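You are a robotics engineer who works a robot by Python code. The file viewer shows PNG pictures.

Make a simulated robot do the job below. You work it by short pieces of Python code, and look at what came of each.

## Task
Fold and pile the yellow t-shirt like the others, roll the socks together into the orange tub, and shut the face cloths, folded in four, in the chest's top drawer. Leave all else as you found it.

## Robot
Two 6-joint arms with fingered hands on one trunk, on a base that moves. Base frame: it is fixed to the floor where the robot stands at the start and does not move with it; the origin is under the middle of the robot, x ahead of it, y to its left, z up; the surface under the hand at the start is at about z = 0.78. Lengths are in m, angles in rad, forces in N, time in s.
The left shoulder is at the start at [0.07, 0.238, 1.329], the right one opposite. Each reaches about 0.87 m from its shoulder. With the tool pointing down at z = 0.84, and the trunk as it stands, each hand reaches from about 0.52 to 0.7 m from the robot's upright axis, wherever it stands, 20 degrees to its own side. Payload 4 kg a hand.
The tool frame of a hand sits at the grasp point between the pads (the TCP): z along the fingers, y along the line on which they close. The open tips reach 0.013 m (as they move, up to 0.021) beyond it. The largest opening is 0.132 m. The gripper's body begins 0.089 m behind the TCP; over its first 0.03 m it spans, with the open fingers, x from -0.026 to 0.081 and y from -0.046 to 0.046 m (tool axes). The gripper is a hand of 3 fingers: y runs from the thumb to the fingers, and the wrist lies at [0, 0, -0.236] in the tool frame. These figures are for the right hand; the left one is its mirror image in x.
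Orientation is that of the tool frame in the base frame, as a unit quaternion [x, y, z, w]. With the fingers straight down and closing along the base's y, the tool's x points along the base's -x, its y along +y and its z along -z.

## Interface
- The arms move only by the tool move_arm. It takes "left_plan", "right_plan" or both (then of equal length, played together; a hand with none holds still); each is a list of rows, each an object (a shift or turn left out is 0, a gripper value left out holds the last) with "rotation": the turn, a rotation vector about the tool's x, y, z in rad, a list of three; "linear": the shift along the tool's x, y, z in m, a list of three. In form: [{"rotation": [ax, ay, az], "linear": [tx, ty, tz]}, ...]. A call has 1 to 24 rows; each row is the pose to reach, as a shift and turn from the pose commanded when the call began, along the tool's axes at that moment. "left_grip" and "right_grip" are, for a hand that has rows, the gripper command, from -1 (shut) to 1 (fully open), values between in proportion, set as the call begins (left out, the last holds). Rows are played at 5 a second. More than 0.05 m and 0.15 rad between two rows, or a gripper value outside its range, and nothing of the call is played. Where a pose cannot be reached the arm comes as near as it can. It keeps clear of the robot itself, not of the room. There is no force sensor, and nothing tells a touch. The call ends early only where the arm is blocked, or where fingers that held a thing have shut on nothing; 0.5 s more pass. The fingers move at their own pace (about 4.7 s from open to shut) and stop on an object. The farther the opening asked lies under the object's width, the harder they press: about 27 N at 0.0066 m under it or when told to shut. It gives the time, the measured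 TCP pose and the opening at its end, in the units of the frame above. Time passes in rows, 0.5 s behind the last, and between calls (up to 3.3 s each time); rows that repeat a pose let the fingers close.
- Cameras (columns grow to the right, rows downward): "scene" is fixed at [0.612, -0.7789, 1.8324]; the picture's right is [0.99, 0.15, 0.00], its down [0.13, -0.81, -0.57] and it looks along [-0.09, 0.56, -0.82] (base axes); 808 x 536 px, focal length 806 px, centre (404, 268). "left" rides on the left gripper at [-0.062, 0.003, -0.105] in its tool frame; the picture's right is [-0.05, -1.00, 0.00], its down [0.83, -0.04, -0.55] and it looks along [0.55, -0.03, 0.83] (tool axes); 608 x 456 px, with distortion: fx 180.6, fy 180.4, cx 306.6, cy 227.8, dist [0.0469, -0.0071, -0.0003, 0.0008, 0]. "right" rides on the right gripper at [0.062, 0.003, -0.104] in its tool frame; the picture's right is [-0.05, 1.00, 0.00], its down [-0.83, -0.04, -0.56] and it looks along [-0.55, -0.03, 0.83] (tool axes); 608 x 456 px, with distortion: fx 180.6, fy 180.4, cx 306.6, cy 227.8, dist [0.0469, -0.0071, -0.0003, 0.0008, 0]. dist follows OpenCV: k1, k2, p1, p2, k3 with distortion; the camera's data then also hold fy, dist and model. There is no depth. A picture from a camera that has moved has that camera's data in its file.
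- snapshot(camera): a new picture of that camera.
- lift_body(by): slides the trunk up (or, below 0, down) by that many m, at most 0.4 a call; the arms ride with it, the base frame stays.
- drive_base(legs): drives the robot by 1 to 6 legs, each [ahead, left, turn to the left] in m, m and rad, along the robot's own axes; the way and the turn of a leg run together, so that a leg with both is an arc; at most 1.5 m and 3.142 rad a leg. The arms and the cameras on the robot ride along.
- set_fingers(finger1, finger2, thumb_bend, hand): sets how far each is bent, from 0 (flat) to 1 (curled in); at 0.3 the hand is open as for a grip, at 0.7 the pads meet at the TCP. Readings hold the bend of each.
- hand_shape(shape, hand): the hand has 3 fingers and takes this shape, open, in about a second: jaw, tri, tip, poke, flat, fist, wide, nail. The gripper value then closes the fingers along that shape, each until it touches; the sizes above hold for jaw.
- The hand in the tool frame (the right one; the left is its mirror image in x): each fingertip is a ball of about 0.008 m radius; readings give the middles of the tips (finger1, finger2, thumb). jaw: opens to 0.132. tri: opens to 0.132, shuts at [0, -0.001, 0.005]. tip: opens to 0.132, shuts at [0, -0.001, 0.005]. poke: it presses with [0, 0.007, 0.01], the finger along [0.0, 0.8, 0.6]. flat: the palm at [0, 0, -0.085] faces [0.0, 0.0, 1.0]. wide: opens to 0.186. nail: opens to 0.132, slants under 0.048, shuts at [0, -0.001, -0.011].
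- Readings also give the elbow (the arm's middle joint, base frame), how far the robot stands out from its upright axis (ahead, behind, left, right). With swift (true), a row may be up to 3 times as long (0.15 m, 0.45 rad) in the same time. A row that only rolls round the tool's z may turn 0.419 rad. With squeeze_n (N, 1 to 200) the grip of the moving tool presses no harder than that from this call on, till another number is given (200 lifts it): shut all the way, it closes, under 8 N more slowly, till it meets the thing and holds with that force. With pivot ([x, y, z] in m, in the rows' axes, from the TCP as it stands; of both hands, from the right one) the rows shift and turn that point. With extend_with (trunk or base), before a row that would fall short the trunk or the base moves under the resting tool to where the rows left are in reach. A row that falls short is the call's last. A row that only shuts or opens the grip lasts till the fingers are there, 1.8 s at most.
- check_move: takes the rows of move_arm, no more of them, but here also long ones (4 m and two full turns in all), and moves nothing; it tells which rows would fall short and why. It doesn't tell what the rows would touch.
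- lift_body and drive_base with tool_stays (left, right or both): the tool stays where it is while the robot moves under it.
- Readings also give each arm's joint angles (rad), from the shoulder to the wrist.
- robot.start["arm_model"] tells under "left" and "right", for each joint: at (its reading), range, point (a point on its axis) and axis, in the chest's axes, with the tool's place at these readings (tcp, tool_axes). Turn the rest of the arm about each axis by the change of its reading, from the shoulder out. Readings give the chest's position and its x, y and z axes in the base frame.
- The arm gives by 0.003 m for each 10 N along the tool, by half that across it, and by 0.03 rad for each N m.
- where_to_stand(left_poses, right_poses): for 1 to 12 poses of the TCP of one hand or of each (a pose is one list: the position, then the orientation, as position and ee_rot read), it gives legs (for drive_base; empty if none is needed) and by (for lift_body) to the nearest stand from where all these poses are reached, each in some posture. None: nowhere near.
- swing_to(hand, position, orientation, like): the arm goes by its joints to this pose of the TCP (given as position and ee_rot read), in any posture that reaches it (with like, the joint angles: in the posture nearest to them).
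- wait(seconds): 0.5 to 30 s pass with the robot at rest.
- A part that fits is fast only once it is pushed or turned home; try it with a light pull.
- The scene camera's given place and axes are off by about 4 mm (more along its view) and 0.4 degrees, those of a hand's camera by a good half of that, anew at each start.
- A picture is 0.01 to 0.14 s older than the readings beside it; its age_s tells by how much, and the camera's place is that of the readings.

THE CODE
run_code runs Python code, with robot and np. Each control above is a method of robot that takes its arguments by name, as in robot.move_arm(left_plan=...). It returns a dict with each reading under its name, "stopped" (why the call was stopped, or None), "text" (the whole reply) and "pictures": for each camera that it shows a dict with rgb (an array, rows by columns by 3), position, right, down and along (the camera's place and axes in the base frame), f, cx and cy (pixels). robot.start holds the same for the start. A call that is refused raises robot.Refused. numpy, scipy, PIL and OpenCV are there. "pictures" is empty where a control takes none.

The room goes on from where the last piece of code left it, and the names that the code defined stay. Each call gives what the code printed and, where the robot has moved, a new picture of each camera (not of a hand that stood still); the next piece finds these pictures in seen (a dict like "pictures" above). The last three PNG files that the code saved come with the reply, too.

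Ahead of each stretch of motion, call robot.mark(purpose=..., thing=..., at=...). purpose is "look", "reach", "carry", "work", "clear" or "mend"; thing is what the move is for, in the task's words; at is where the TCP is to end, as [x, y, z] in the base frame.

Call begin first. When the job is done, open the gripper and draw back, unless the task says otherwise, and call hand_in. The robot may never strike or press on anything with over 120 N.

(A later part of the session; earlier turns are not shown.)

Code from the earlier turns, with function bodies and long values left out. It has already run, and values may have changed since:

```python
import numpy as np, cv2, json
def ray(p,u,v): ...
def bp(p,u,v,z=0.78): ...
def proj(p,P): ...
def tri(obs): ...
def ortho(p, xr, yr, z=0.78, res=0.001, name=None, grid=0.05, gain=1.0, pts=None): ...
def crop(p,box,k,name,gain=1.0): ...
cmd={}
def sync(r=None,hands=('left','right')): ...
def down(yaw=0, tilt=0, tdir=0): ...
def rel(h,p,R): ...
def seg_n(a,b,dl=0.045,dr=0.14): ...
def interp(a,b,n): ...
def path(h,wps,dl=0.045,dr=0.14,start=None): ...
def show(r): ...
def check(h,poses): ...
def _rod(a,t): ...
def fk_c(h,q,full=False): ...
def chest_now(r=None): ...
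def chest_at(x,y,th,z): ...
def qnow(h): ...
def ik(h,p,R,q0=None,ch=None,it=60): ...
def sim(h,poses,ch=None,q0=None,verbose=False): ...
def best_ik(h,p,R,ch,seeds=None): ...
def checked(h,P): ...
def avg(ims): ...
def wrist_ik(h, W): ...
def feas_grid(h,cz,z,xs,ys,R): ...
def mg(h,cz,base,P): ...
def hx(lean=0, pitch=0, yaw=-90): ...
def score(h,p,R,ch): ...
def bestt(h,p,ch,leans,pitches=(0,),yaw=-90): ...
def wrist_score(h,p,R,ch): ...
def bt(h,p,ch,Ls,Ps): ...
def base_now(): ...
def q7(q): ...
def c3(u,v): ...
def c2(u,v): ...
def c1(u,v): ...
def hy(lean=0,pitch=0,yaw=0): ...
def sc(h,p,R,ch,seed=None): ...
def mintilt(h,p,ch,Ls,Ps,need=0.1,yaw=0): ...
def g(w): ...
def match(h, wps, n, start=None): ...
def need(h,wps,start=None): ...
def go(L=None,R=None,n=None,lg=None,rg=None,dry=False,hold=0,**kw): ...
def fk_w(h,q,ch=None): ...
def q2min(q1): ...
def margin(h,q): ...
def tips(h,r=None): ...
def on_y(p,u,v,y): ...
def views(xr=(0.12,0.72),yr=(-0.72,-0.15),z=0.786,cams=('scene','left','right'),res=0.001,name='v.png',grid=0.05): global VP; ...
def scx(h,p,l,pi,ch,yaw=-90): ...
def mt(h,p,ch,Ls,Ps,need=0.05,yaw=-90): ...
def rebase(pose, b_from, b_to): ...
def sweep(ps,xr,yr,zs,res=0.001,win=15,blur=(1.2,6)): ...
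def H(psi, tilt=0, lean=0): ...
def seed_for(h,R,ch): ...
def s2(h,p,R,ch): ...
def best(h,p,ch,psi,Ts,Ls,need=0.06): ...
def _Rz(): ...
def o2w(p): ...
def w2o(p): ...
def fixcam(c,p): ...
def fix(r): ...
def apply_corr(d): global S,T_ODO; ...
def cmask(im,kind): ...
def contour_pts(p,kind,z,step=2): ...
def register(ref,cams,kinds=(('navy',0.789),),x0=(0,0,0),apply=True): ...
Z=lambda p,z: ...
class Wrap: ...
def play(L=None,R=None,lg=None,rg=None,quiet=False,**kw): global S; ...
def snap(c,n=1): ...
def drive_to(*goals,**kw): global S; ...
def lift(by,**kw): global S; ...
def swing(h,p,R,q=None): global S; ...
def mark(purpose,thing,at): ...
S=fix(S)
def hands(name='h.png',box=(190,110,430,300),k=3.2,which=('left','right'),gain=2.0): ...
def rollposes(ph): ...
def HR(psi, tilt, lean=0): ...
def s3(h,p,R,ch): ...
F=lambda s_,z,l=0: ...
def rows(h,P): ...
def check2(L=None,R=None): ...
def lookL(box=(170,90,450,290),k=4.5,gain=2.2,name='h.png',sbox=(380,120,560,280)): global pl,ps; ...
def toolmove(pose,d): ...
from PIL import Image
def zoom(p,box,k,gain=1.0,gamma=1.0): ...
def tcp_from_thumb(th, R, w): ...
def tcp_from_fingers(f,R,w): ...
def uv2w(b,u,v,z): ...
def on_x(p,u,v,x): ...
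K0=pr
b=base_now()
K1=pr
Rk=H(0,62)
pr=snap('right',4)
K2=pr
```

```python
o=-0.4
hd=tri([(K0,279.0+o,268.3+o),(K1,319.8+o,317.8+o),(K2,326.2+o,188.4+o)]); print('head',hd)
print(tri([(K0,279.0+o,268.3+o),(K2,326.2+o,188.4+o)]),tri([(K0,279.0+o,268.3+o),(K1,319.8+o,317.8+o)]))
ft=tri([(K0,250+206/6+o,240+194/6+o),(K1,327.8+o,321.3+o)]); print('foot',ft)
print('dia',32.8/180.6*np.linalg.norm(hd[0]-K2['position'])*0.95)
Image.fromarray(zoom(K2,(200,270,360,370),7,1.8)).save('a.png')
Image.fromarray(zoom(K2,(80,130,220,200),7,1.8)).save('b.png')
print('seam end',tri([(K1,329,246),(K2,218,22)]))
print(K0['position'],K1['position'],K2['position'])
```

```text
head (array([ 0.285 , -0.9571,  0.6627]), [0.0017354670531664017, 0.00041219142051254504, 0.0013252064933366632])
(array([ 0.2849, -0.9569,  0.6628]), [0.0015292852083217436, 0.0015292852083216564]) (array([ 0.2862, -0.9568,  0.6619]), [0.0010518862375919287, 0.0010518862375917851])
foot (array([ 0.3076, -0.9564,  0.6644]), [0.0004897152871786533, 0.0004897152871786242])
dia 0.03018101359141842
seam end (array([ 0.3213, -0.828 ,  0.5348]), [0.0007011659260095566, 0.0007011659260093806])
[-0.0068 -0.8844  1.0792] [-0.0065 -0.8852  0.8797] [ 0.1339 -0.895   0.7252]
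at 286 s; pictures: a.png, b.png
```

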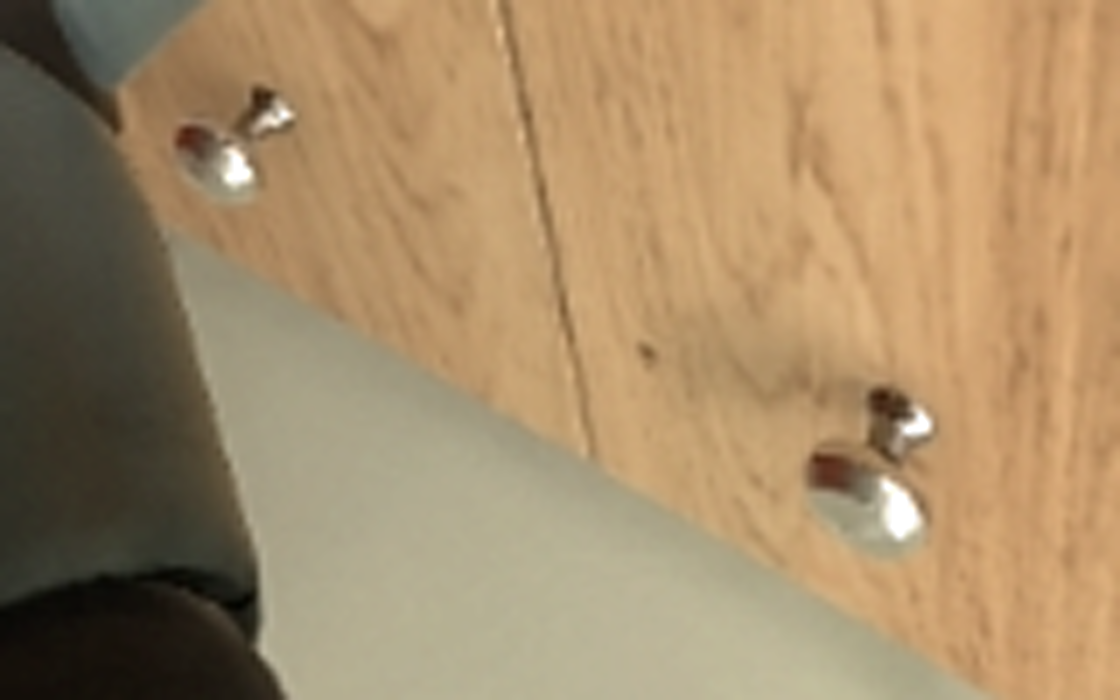

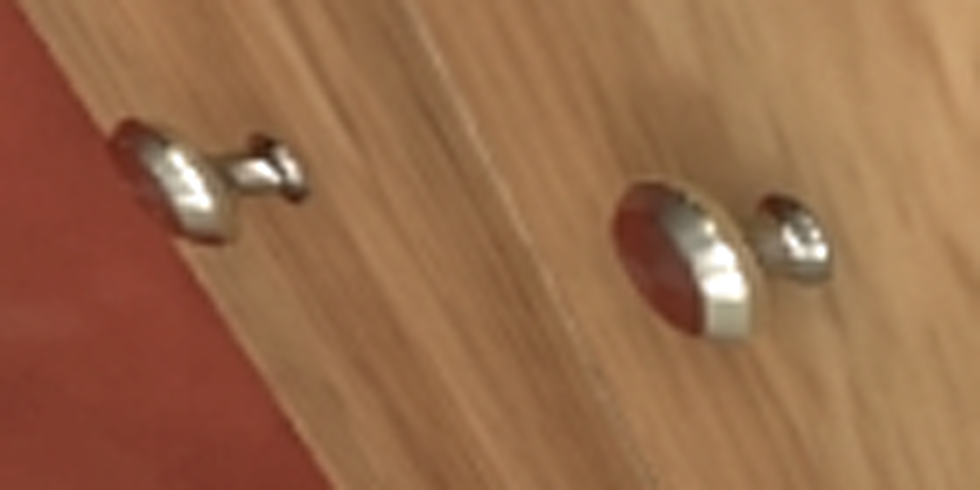

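```python
for zs in (0.54,0.55):
    a=bp(K2,218,22,zs); c=bp(K2,283.9,334.6,zs); m=bp(K2,200+292/5-0.4,110+490/5-0.4,zs)
    print(np.round(a,3),np.round(m,3),np.round(c,3),np.degrees(np.arctan2(a[0]-c[0],a[1]-c[1])))
a=bp(K0,250+575/6,240+48/6,0.797); c=bp(K0,250+5/6,240+838/6,0.797); print(a,c,np.degrees(np.arctan2(a[0]-c[0],a[1]-c[1])))
# tip places for a planned grasp
Pg=np.array([0.2905,-0.957,0.6645])
for w in (0.06,0.04,0.02,0.012):
    print(w,np.round(Pg+Rk.apply([0,w/2+0.008,0.005]),4),np.round(Pg+Rk.apply([0,-w/2-0.0085,0.0045]),4))
```

```text
[ 0.317 -0.83   0.54 ] [ 0.314 -1.017  0.54 ] [ 0.309 -1.38   0.54 ] 0.8490210336403056
[ 0.307 -0.833  0.55 ] [ 0.304 -1.01   0.55 ] [ 0.299 -1.354  0.55 ] 0.8490210336403117
[ 0.3063 -0.8145  0.797 ] [ 0.305  -1.1453  0.797 ] 0.22496129191681727
0.06 [ 0.3128 -0.957   0.6957] [ 0.2764 -0.957   0.6284]
0.04 [ 0.3081 -0.957   0.6869] [ 0.2811 -0.957   0.6372]
0.02 [ 0.3034 -0.957   0.678 ] [ 0.2858 -0.957   0.6461]
0.012 [ 0.3015 -0.957   0.6745] [ 0.2877 -0.957   0.6496]
at 286 s; pictures: none, as the robot has not moved
```

```python
mark('reach','top drawer',[0.287,-0.957,0.662])
go(R=[(np.array([0.262,-0.957,0.666]),Rk),(np.array([0.278,-0.957,0.663]),Rk)],n=4)
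go(R=[(np.array([0.2868,-0.957,0.662]),Rk)],n=5,rg=-1,hold=5,squeeze_n=30)
print(tips('right'))
pr=snap('right',3)
Image.fromarray(zoom(pr,(220,130,420,300),5,1.8)).save('a.png')
```

```text
t 287.5 stopped None base [-0.4222 -0.6884 -0.0026] chest z 1.1498
  left [ 0.0273 -0.3708  0.7649] err [-0.0001 -0.0002 -0.001 ] ang 0.003 w 0.0903 q [-0.009, 0.159, 0.0, 2.18, -0.093, -1.864, -1.131]
  right [ 0.278  -0.9565  0.6619] err [ 0.      0.0005 -0.0011] ang 0.006 w 0.0599 q [0.264, 0.063, 0.0, 1.164, 0.148, -0.344, -0.099]
  wall 1.2
t 290.0 stopped None base [-0.4219 -0.6884 -0.0026] chest z 1.1496
  left [ 0.0284 -0.3709  0.7646] err [ 0.001  -0.0003 -0.0013] ang 0.002 w 0.0903 q [-0.01, 0.159, 0.0, 2.183, -0.091, -1.866, -1.131]
  right [ 0.2907 -0.9567  0.6561] err [ 0.0039  0.0003 -0.0059] ang 0.011 w 0.0233 q [0.307, 0.059, 0.0, 1.094, 0.152, -0.328, -0.106]
  wall 3.3
[[ 0.3002 -0.9452  0.666 ]
 [ 0.3006 -0.969   0.6659]
 [ 0.2836 -0.9563  0.6352]]
at 290 s; pictures: scene, right, a.png
```

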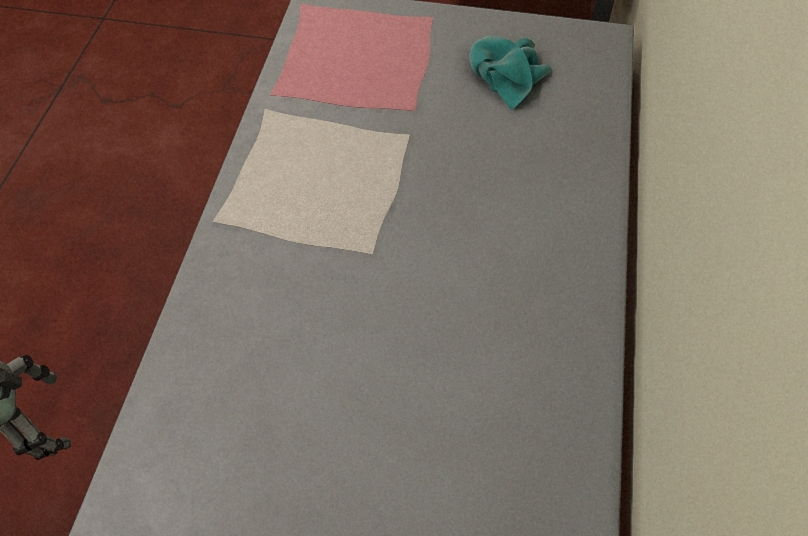

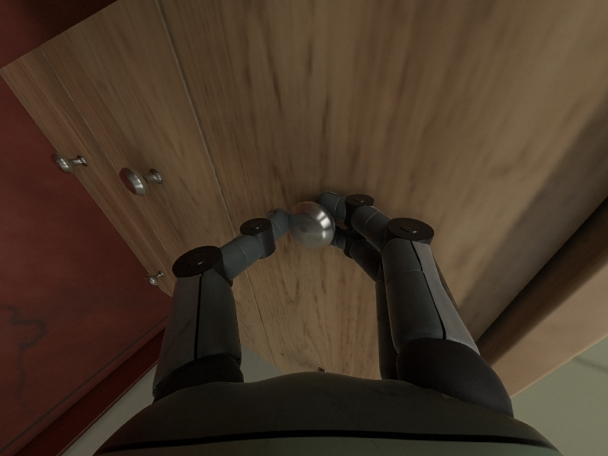

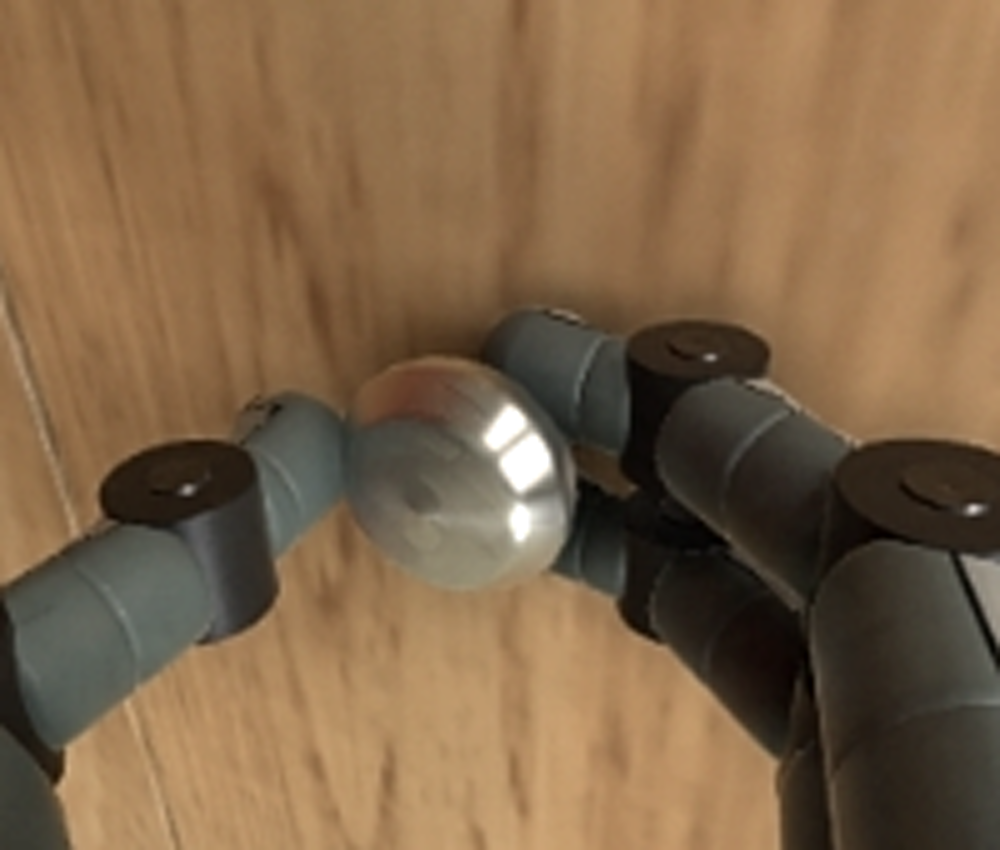

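```python
mark('work','top drawer',[0.025,-0.954,0.657])
r=go(R=[(np.array([0.282,-0.9567,0.6575]),Rk),(np.array([0.245,-0.9563,0.6572]),Rk)],n=5)
print(tips('right'))
pr=snap('right',2)
Image.fromarray(zoom(pr,(0,0,608,456),1.6,1.7)).save('a.png')
```

```text
t 291.5 stopped None base [-0.4222 -0.6884 -0.0026] chest z 1.1497
  left [ 0.0279 -0.3708  0.7645] err [ 0.0005 -0.0002 -0.0014] ang 0.002 w 0.0903 q [-0.01, 0.159, 0.0, 2.182, -0.091, -1.866, -1.131]
  right [ 0.2504 -0.9563  0.6554] err [ 0.0054  0.     -0.0018] ang 0.004 w 0.0226 q [0.166, 0.065, 0.0, 1.276, 0.12, -0.361, -0.065]
  wall 2.1
[[ 0.2599 -0.9448  0.6654]
 [ 0.2602 -0.9686  0.6652]
 [ 0.2426 -0.9568  0.6358]]
at 291 s; pictures: scene, right, a.png
```

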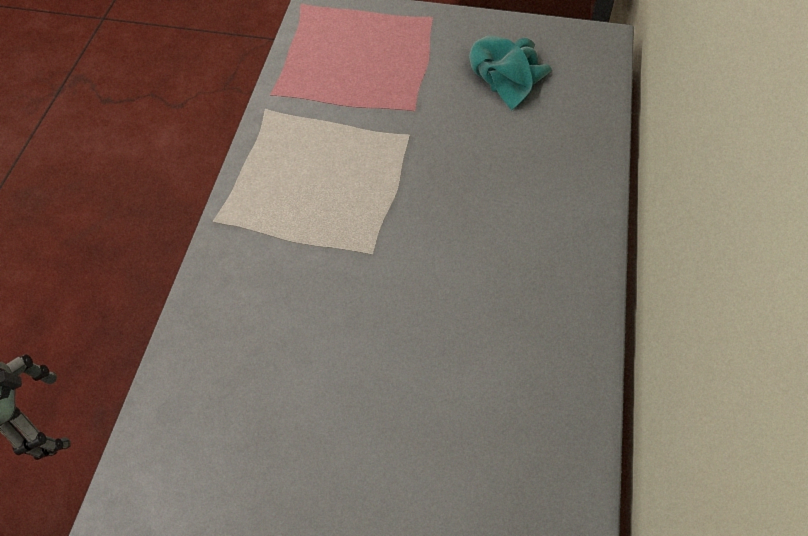

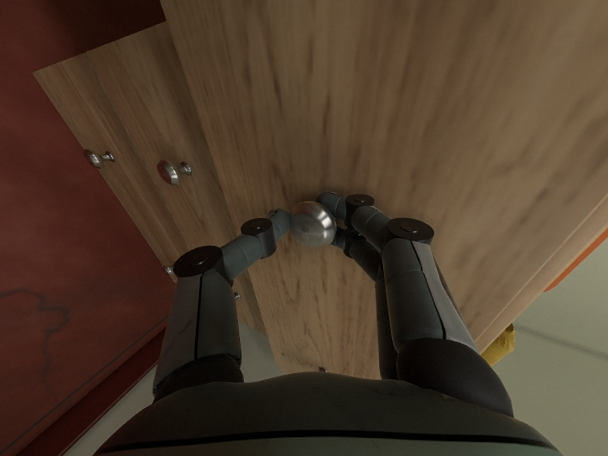

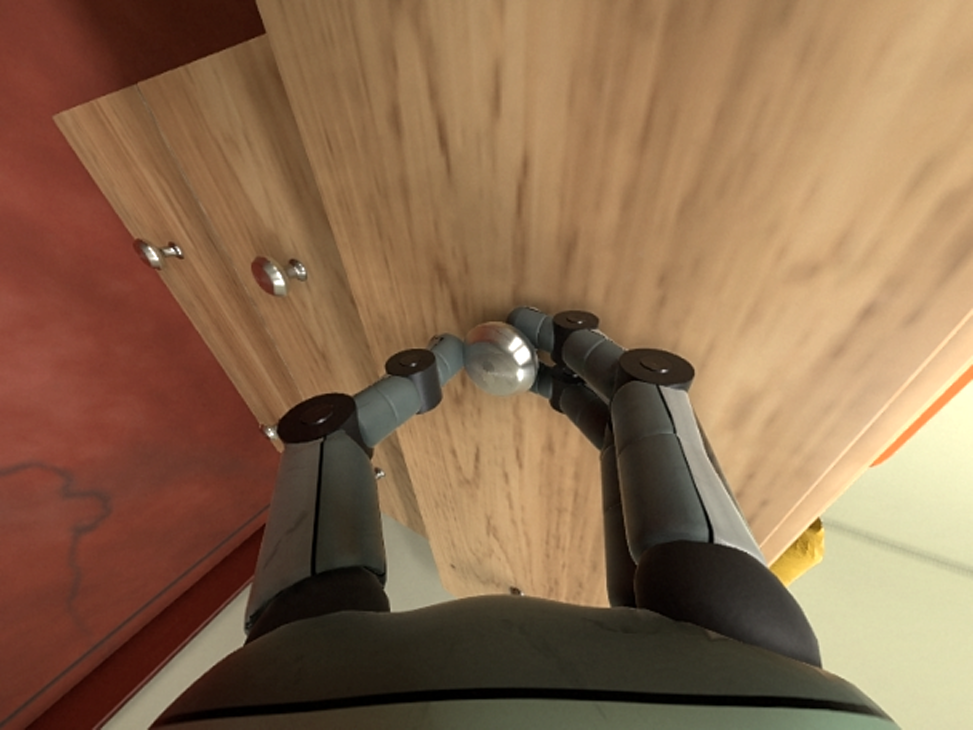

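```python
mark('work','top drawer',[-0.015,-0.9535,0.657])
r=go(R=[(np.array([0.06,-0.9543,0.657]),Rk)],n=11)
e=np.array(S['right_position'])-cmd['right'][0]
if np.linalg.norm(e)<0.008 and S['stopped'] is None:
    r=go(R=[(np.array([-0.015,-0.9535,0.657]),Rk)],n=9)
print(tips('right'))
```

```text
t 294.1 stopped None base [-0.4222 -0.6883 -0.0026] chest z 1.1497
  left [ 0.0276 -0.3703  0.7645] err [ 0.0002  0.0003 -0.0014] ang 0.002 w 0.0903 q [-0.009, 0.159, 0.0, 2.18, -0.093, -1.864, -1.131]
  right [ 0.0647 -0.9533  0.655 ] err [ 0.0047  0.001  -0.002 ] ang 0.004 w 0.0222 q [-0.412, 0.099, 0.0, 1.829, 0.035, -0.335, 0.063]
  wall 3.9
t 296.3 stopped None base [-0.4222 -0.6883 -0.0026] chest z 1.1497
  left [ 0.0278 -0.3701  0.7644] err [ 0.0004  0.0005 -0.0015] ang 0.002 w 0.0903 q [-0.009, 0.159, 0.0, 2.178, -0.093, -1.864, -1.131]
  right [-0.0095 -0.9522  0.6547] err [ 0.0055  0.0013 -0.0023] ang 0.005 w 0.0218 q [-0.637, 0.115, 0.0, 1.953, -0.045, -0.237, 0.155]
  wall 3.2
[[-0.0006 -0.94    0.6628]
 [ 0.0004 -0.9645  0.6645]
 [-0.0169 -0.9527  0.6357]]
at 296 s; pictures: scene, right
```

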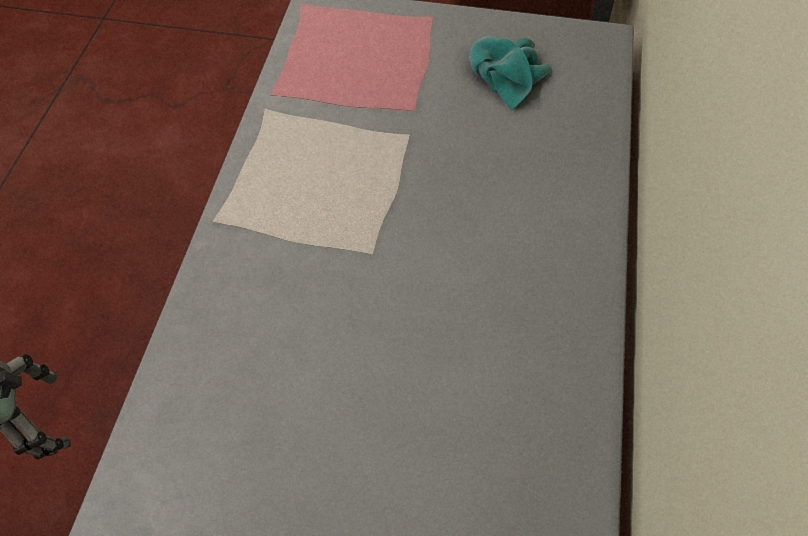

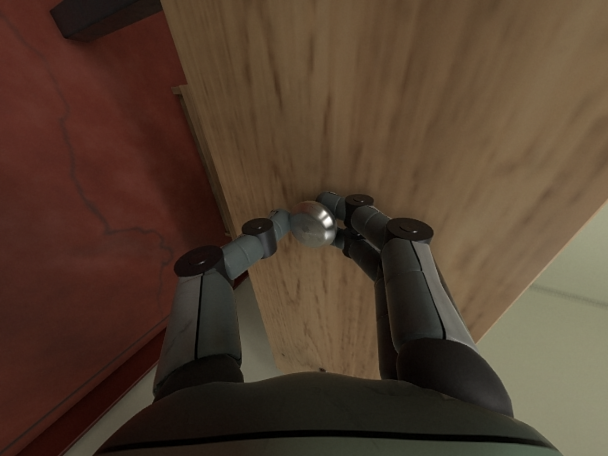

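```python
mark('clear','top drawer',[0.06,-0.90,0.97])
go(R=[(np.array([-0.021,-0.953,0.659]),Rk)],n=6,rg=g(0.056))
go(R=[(np.array([-0.062,-0.951,0.668]),H(0,58))],n=3)
lift(0.2)
go(R=[(np.array([-0.01,-0.93,0.93]),H(0,40)),(np.array([0.08,-0.91,0.965]),H(0,25))],n=7)
pr=snap('right',4); D1=pr
Image.fromarray(zoom(pr,(0,0,608,456),2.2,1.7)).save('a.png')
```

```text
t 298.7 stopped None base [-0.4221 -0.6884 -0.0026] chest z 1.1498
  left [ 0.0271 -0.3707  0.7649] err [-0.0003 -0.0001 -0.001 ] ang 0.003 w 0.0903 q [-0.005, 0.157, 0.0, 2.175, -0.093, -1.864, -1.133]
  right [-0.0207 -0.9526  0.6579] err [ 0.0003  0.0004 -0.0011] ang 0.006 w 0.0562 q [-0.668, 0.119, 0.0, 1.972, -0.063, -0.222, 0.173]
  wall 2.6
t 299.7 stopped None base [-0.4222 -0.6884 -0.0026] chest z 1.1498
  left [ 0.0267 -0.3705  0.7651] err [-0.0007  0.0001 -0.0008] ang 0.003 w 0.0903 q [-0.005, 0.157, 0.0, 2.175, -0.093, -1.864, -1.133]
  right [-0.0614 -0.9506  0.6675] err [ 0.0006  0.0004 -0.0005] ang 0.005 w 0.0562 q [-0.794, 0.133, 0.0, 2.098, -0.082, -0.295, 0.202]
  wall 1.0
t 302.6 stopped None base [-0.4222 -0.6884 -0.0026] chest z 1.3498
  left [ 0.0266 -0.3713  0.9643] err [0. 0. 0.] ang 0.000 w 0.0903 q [-0.009, 0.155, 0.0, 2.175, -0.094, -1.862, -1.133]
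  right [-0.0608 -0.9503  0.8665] err [0. 0. 0.] ang 0.000 w 0.0562 q [-0.792, 0.129, 0.0, 2.094, -0.082, -0.291, 0.199]
t 304.6 stopped None base [-0.4221 -0.6884 -0.0026] chest z 1.3498
  left [ 0.0268 -0.3703  0.9652] err [0.0002 0.001  0.0009] ang 0.002 w 0.0903 q [-0.01, 0.161, 0.0, 2.182, -0.089, -1.864, -1.129]
  right [ 0.0794 -0.9105  0.9659] err [-0.0006 -0.0005  0.0009] ang 0.004 w 0.0562 q [0.061, -0.089, 0.0, 2.091, -0.082, -1.714, -0.045]
  wall 2.0
at 305 s; pictures: scene, right, left, a.png
```

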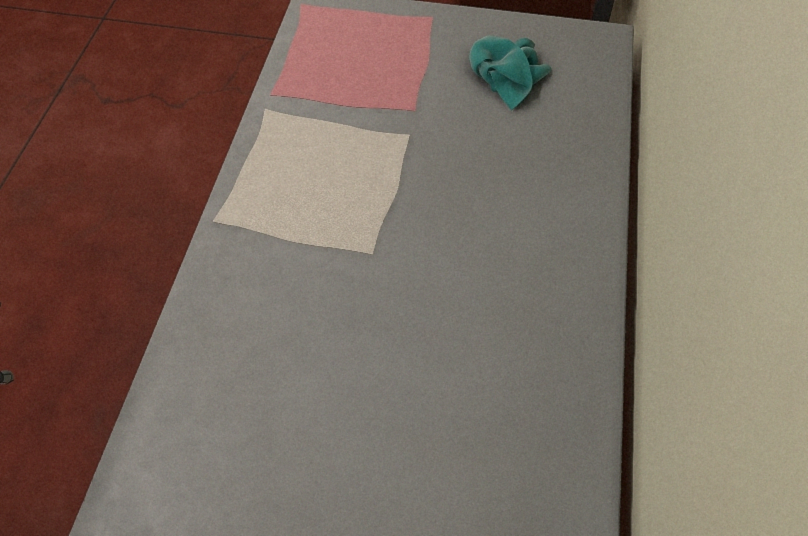

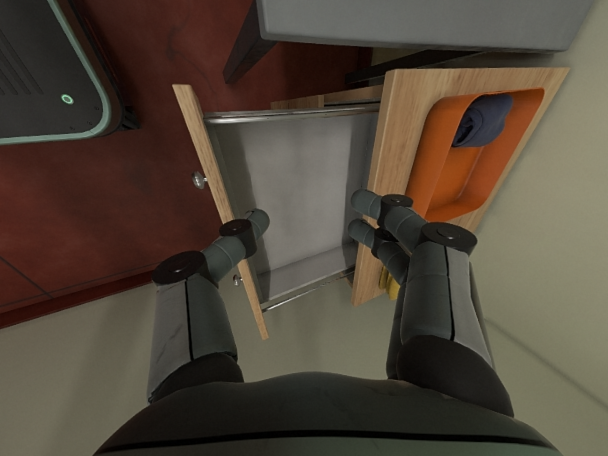

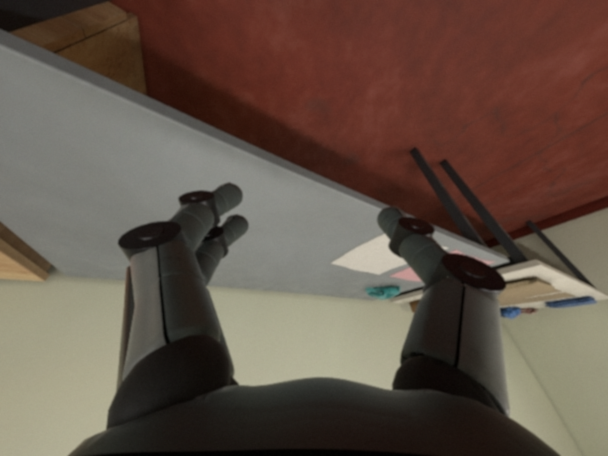

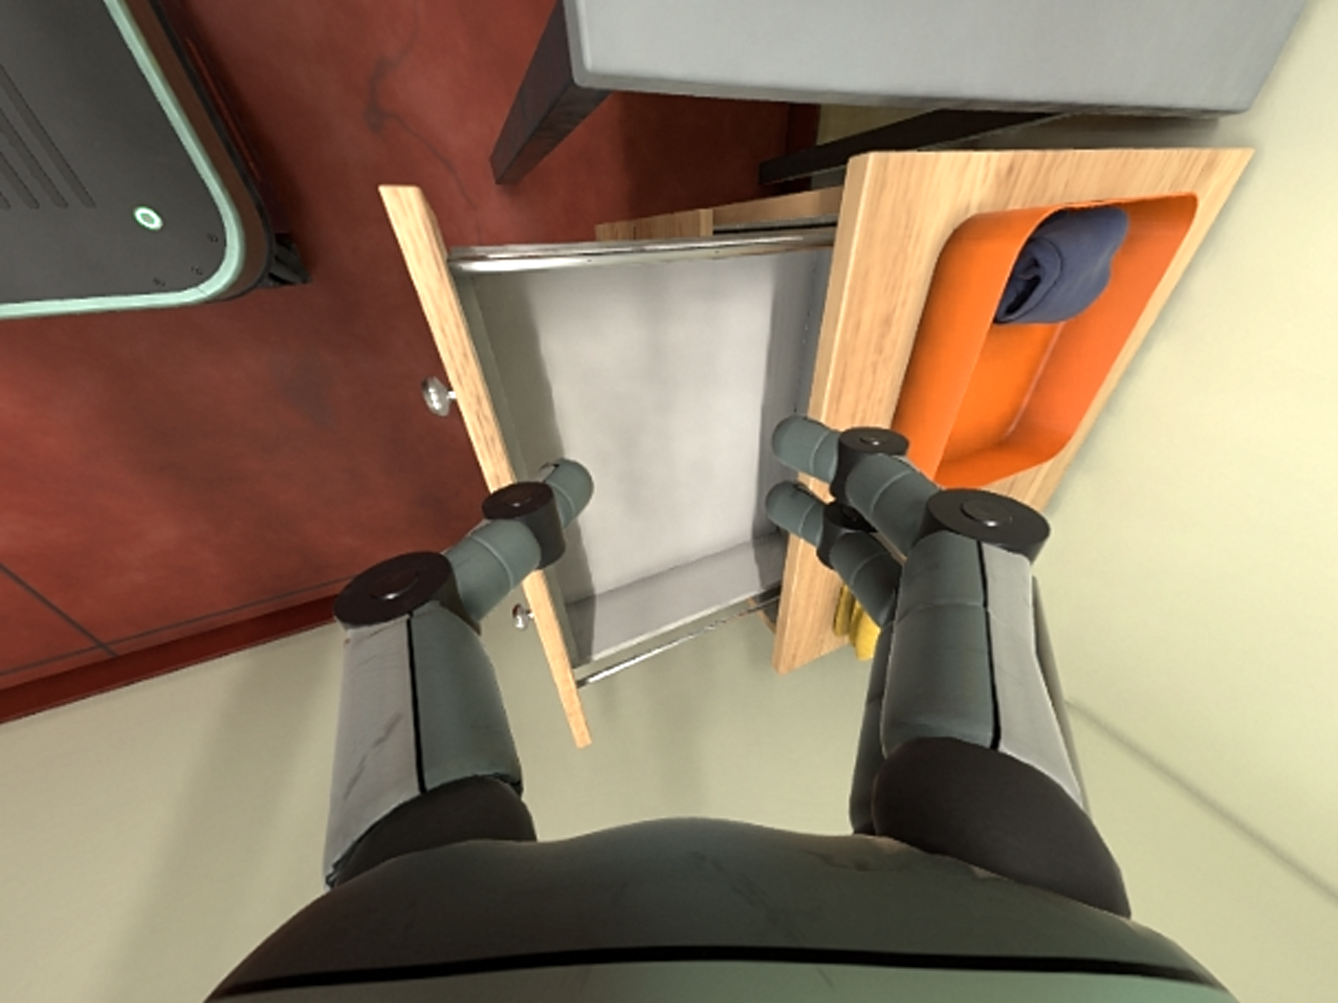

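```python
def on_y(p,u,v,y):
    a=bp(p,u,v,0.5); o=np.array(p['position']); d=a-o; return o+d*(y-o[1])/d[1]
k=2.2
print(D1['position'])
print('front top corners',[np.round(bp(D1,u/k,v/k,0.773),3).tolist() for u,v in ((379,186),(414,186),(580,746),(591,744))])
print('rail ends on x=0.028',[np.round(on_x(D1,u/k,v/k,0.029),3).tolist() for u,v in ((450,265),(578,684),(566,604),(474,280))])
print('far floor edge',[np.round(on_y(D1,u/k,v/k,y),3).tolist() for u,v in ((566,604),(680,563),(770,535)) for y in (-1.33,-1.345)])
print('top corners',[np.round(bp(D1,u/k,v/k,0.797),3).tolist() for u,v in ((866,154),(780,671))])
ps=snap('scene',12); REF=ps
ortho(ps,(0.12,0.80),(-0.10,0.62),z=0.785,res=0.0007,name='a.png',grid=0.05,gain=1.4)
Image.fromarray(zoom(ps,(460,25,565,120),9,2.0)).save('b.png')
```

```text
[ 0.0379 -0.8487  1.0619]
front top corners [[0.015, -0.825, 0.773], [0.03, -0.825, 0.773], [0.01, -1.376, 0.773], [0.023, -1.383, 0.773]]
rail ends on x=0.028 [[0.029, -0.873, 0.316], [0.029, -1.282, 0.757], [0.029, 0.078, 1.993], [0.029, -0.824, 1.474]]
far floor edge [[0.043, -1.33, 0.578], [0.043, -1.345, 0.563], [0.245, -1.33, 0.579], [0.251, -1.345, 0.564], [0.429, -1.33, 0.59], [0.441, -1.345, 0.575]]
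top corners [[0.302, -0.816, 0.797], [0.299, -1.388, 0.797]]
at 305 s; pictures: a.png, b.png
```

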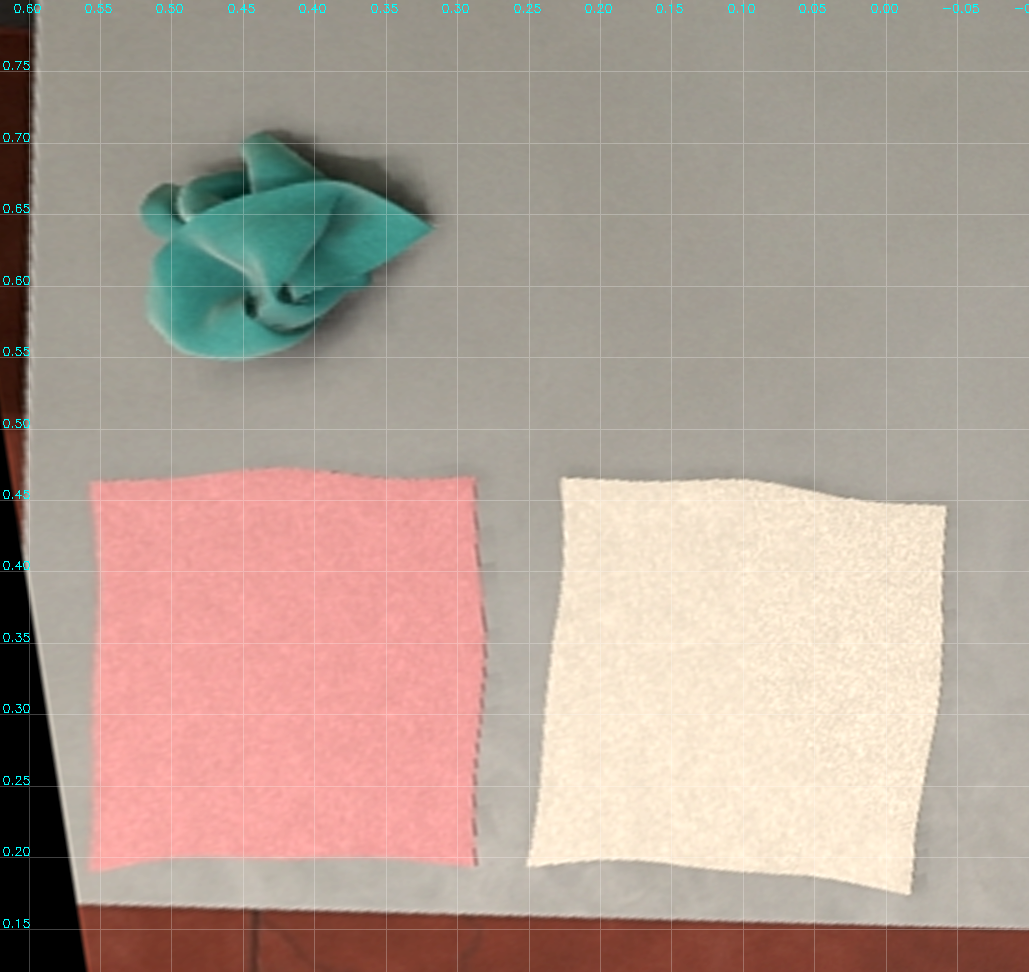

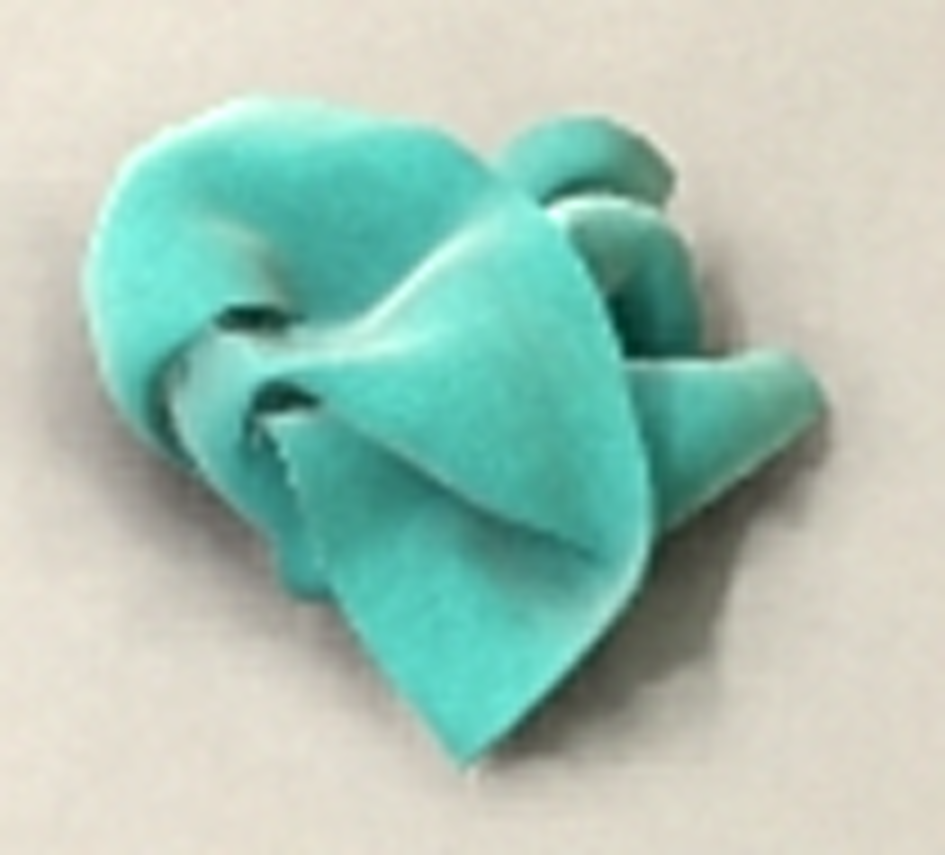

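```python
def Rh(h,tilt=0,lean=0,psi=0):  # thumb toward the robot; lean>0: wrist outward
    return H(psi,tilt,lean if h=='left' else -lean)
print(Rh('left',0,10).apply([0,0,1]),Rh('right',0,10).apply([0,0,1]))
for cz in (1.30,1.35):
  for x0 in (-0.28,-0.25,-0.22,-0.19):
    ch=chest_at(x0,0.0,0,cz)
    def bestlean(x,z,t,v=0.108):
        for l in (0,3,6,9,12,16,20,25,30):
            if s3('left',np.array([x,v,z]),Rh('left',t,l),ch)>0.04: return l
        return None
    print(cz,x0,'pinch',bestlean(0.33,0.795,0),'top',[bestlean(0.33,0.94,t) for t in (0,15,25)],'end+',[bestlean(0.465,0.805,t) for t in (0,10,20,30)],'end-',[bestlean(0.2,0.805,t) for t in (0,15,30)],
          'pinch2',[s3('left',np.array([x,0.16,0.795]),H(p_,0,0),ch) for x in (0.40,0.265) for p_ in (-90,90)])
```

```text
[ 0.     -0.1736 -0.9848] [-0.      0.1736 -0.9848]
1.3 -0.28 pinch 0 top [6, 20, 25] end+ [None, None, None, 9] end- [25, 25, 30] pinch2 [-0.28, -0.28, 0.01, 0.01]
1.3 -0.25 pinch 9 top [20, 25, 30] end+ [None, None, 6, 3] end- [25, 30, 30] pinch2 [-0.04, -0.04, -0.04, -0.04]
1.3 -0.22 pinch 16 top [30, 30, 30] end+ [None, None, 0, 12] end- [25, 30, None] pinch2 [0.15, 0.15, -0.06, -0.06]
1.3 -0.19 pinch 25 top [None, 30, 30] end+ [None, 0, 12, 20] end- [25, 30, None] pinch2 [0.1, 0.1, -0.08, -0.08]
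1.35 -0.28 pinch 6 top [6, 20, 30] end+ [None, None, None, None] end- [25, 25, 30] pinch2 [-0.46, -0.46, 0.04, 0.04]
1.35 -0.25 pinch 3 top [12, 25, 30] end+ [None, None, None, 6] end- [25, 25, 30] pinch2 [-0.24, -0.23, -0.02, -0.02]
1.35 -0.22 pinch 16 top [20, 30, 30] end+ [None, None, 3, 6] end- [25, 25, 30] pinch2 [-0.01, -0.01, -0.04, -0.04]
1.35 -0.19 pinch 20 top [25, 30, 30] end+ [None, 6, 6, 16] end- [25, 30, None] pinch2 [0.12, 0.12, -0.05, -0.05]
at 305 s; pictures: none, as the robot has not moved
```

```python
mark('reach','face cloths',[0.33,0.205,0.80])
drive_to((-0.292,0.142,-4))
lift(-0.05)
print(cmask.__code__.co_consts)
pl=snap('left',3); pr=snap('right',3); ps=snap('scene',4)
views((0.10,0.80),(-0.15,0.65),z=0.785,cams=('left','right'),res=0.001,grid=0.05)
```

```text
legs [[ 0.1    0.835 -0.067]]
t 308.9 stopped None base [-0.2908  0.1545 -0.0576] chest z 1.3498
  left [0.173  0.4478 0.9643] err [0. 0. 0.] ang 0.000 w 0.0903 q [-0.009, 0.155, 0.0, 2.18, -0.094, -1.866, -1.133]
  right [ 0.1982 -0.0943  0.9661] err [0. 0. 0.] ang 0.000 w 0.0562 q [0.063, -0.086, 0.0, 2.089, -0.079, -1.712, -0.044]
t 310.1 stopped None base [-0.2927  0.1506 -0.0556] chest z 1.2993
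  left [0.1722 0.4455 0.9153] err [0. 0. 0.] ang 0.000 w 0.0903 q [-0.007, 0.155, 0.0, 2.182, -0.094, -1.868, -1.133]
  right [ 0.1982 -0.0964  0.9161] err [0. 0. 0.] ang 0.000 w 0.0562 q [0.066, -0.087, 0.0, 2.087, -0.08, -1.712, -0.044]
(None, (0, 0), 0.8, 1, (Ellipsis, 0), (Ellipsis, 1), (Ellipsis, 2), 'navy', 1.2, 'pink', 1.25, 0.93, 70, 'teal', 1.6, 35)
at 310 s; pictures: scene, right, left, v.png
```

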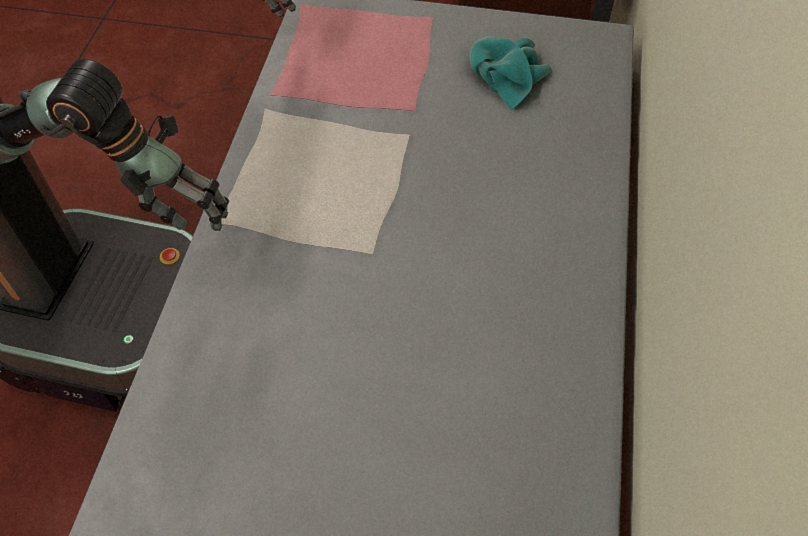

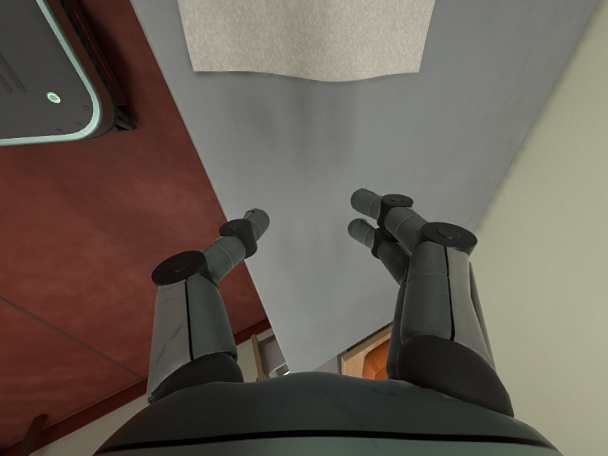

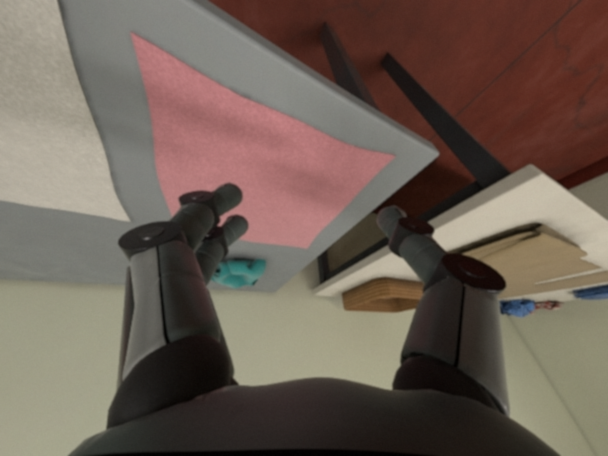

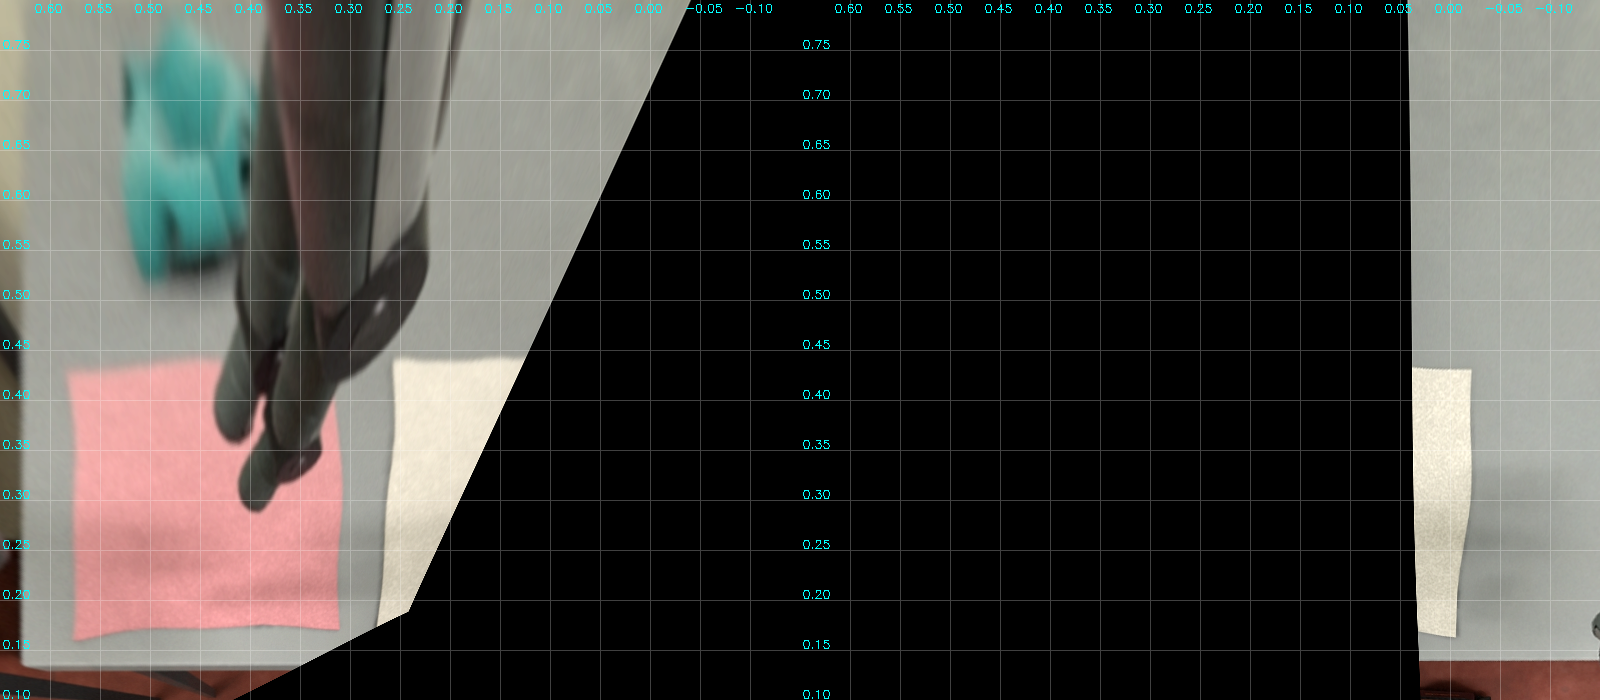

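```python
def fit2d(A,B):
    A=np.array(A,float);B=np.array(B,float);a=A.mean(0);b=B.mean(0);Hh=(A-a).T@(B-b)
    th=np.arctan2(Hh[0,1]-Hh[1,0],Hh[0,0]+Hh[1,1]);Rm=np.array([[np.cos(th),-np.sin(th)],[np.sin(th),np.cos(th)]])
    t=b-Rm@a; return np.array([t[0],t[1],th]),np.round((A@Rm.T+t)-B,4)
A=[(0.160,0.576),(0.170,0.311),(0.428,0.582),(0.441,0.257),(0.163,-0.005),(0.431,-0.022)]
B=[(0.190,0.558),(0.194,0.287),(0.463,0.556),(0.466,0.227),(0.175,-0.017),(0.447,-0.042)]
d,res=fit2d(A,B); print(d,np.degrees(d[2]),res)
apply_corr(d); sync(); print(base_now(),cmd['left'][0])
pl=snap('left',6)
Image.fromarray(zoom(pl,(420,200,608,340),7,1.6)).save('b.png')
views((0.10,0.55),(-0.1,0.62),z=0.785,cams=('left','right'),res=0.0009,grid=0.05)
```

```text
[ 0.0152 -0.0125 -0.0304] -1.7412675935829445 [[ 0.0026  0.0004]
 [ 0.0006  0.0062]
 [-0.0023  0.0003]
 [-0.0022  0.004 ]
 [ 0.003  -0.0054]
 [-0.0017 -0.0055]]
[-0.2728  0.147  -0.086 ] [0.2009 0.4276 0.9153]
at 310 s; pictures: b.png, v.png
```

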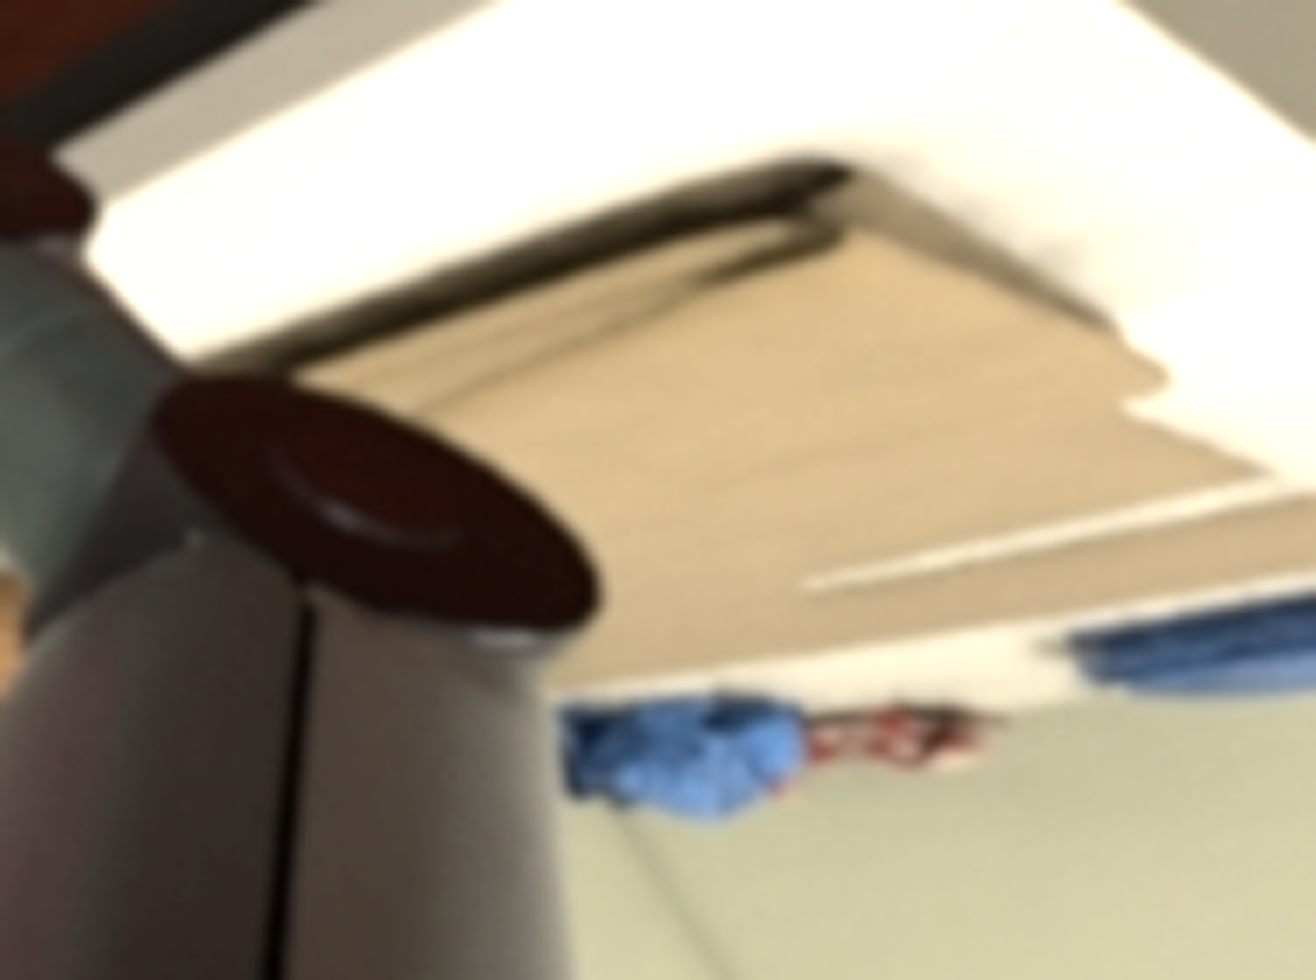

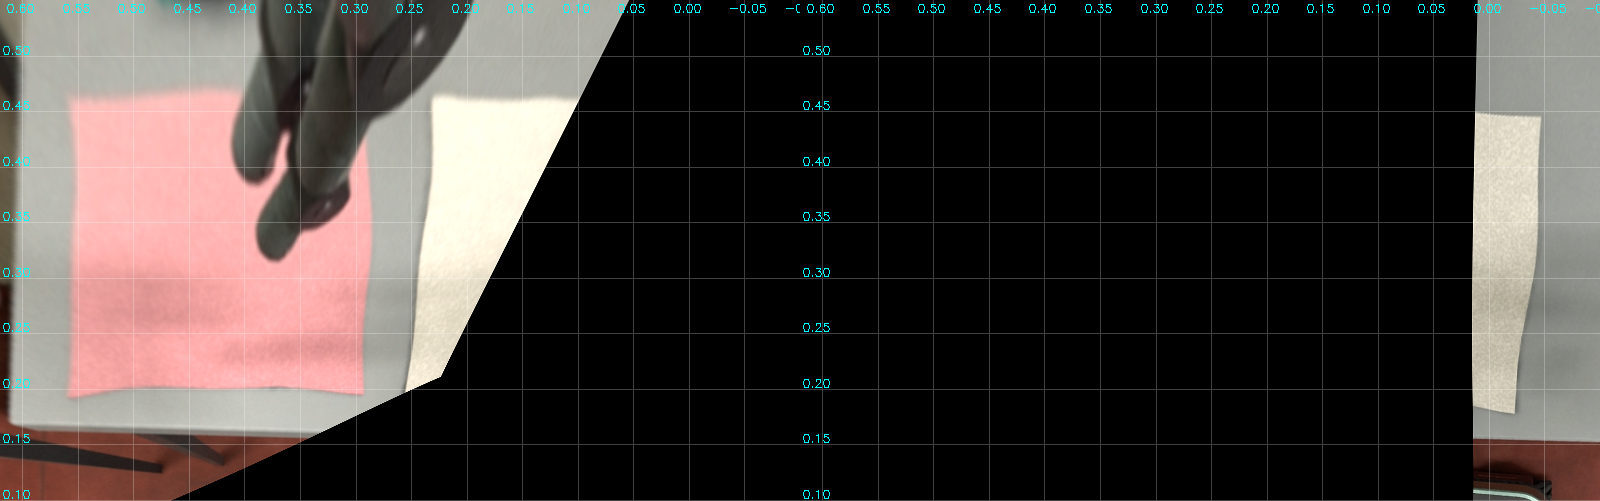

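```python
def Rh(h,tilt=0,lean=0,psi=0):
    return H(psi,tilt,lean if h=='left' else -lean)
def minlean(h,p,t,psi,need=0.04,ch=None):
    ch=chest_now() if ch is None else ch
    for l in (0,2,4,6,8,10,13,16,20,24,28,32,36):
        if s3(h,np.array(p),Rh(h,t,l,psi),ch)>need: return l
    return None
PSI=-4.4
PL=np.array([0.331,0.208,0.0]); PR=np.array([0.3145,-0.008,0.0])
fx=np.array([np.cos(np.radians(PSI)),np.sin(np.radians(PSI)),0])
for dx,z,t in ((0,0.83,0),(0,0.795,0),(0.03,0.86,10),(0.10,0.915,22),(0.10,0.895,25),(0.04,0.845,28),(-0.015,0.806,30),(-0.03,0.806,30),(-0.04,0.86,25)):
    print(dx,z,t,[minlean(h,P+dx*fx+[0,0,z],t,PSI) for h,P in (('left',PL),('right',PR))])
```

```text
0 0.83 0 [6, 6]
0 0.795 0 [2, 4]
0.03 0.86 10 [8, 10]
0.1 0.915 22 [4, 6]
0.1 0.895 25 [8, 8]
0.04 0.845 28 [24, 24]
-0.015 0.806 30 [28, 28]
-0.03 0.806 30 [28, 28]
-0.04 0.86 25 [28, 28]
at 310 s; pictures: none, as the robot has not moved
```

```python
for dx,z,t in ((0.15,0.915,30),(0.15,0.895,30),(0.09,0.845,26),(0.035,0.806,22),(0.02,0.806,22),(0.02,0.86,20)):
    print(dx,z,t,[minlean(h,P+dx*fx+[0,0,z],t,PSI) for h,P in (('left',PL),('right',PR))])
mark('reach','face cloths',PL+[0,0,0.795])
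go(L=[(np.array([0.28,0.30,0.885]),Rh('left',8,8,-35)),(PL+[0,0,0.828],Rh('left',0,6,PSI))],
   R=[(np.array([0.26,-0.055,0.88]),Rh('right',12,10,PSI)),(PR+[0,0,0.828],Rh('right',0,6,PSI))],n=11,lg=g(0.05),rg=g(0.05))
views((0.15,0.50),(-0.08,0.28),z=0.785,cams=('scene','left','right'),res=0.0006,grid=0.02)
```

```text
0.15 0.915 30 [0, 0]
0.15 0.895 30 [0, 0]
0.09 0.845 26 [10, 10]
0.035 0.806 22 [20, 20]
0.02 0.806 22 [20, 20]
0.02 0.86 20 [20, 20]
t 313.7 stopped None base [-0.2728  0.147  -0.086 ] chest z 1.2993
  left [0.3309 0.2085 0.828 ] err [-0.0001  0.0005  0.    ] ang 0.005 w 0.05 q [0.623, -0.201, 0.0, 1.044, -0.056, -1.662, 0.12]
  right [ 0.3139 -0.0079  0.8278] err [-0.0006  0.0001 -0.0002] ang 0.002 w 0.0503 q [0.635, -0.213, 0.0, 1.019, -0.066, -1.651, 0.112]
  wall 3.0
at 314 s; pictures: scene, right, left, v.png
```

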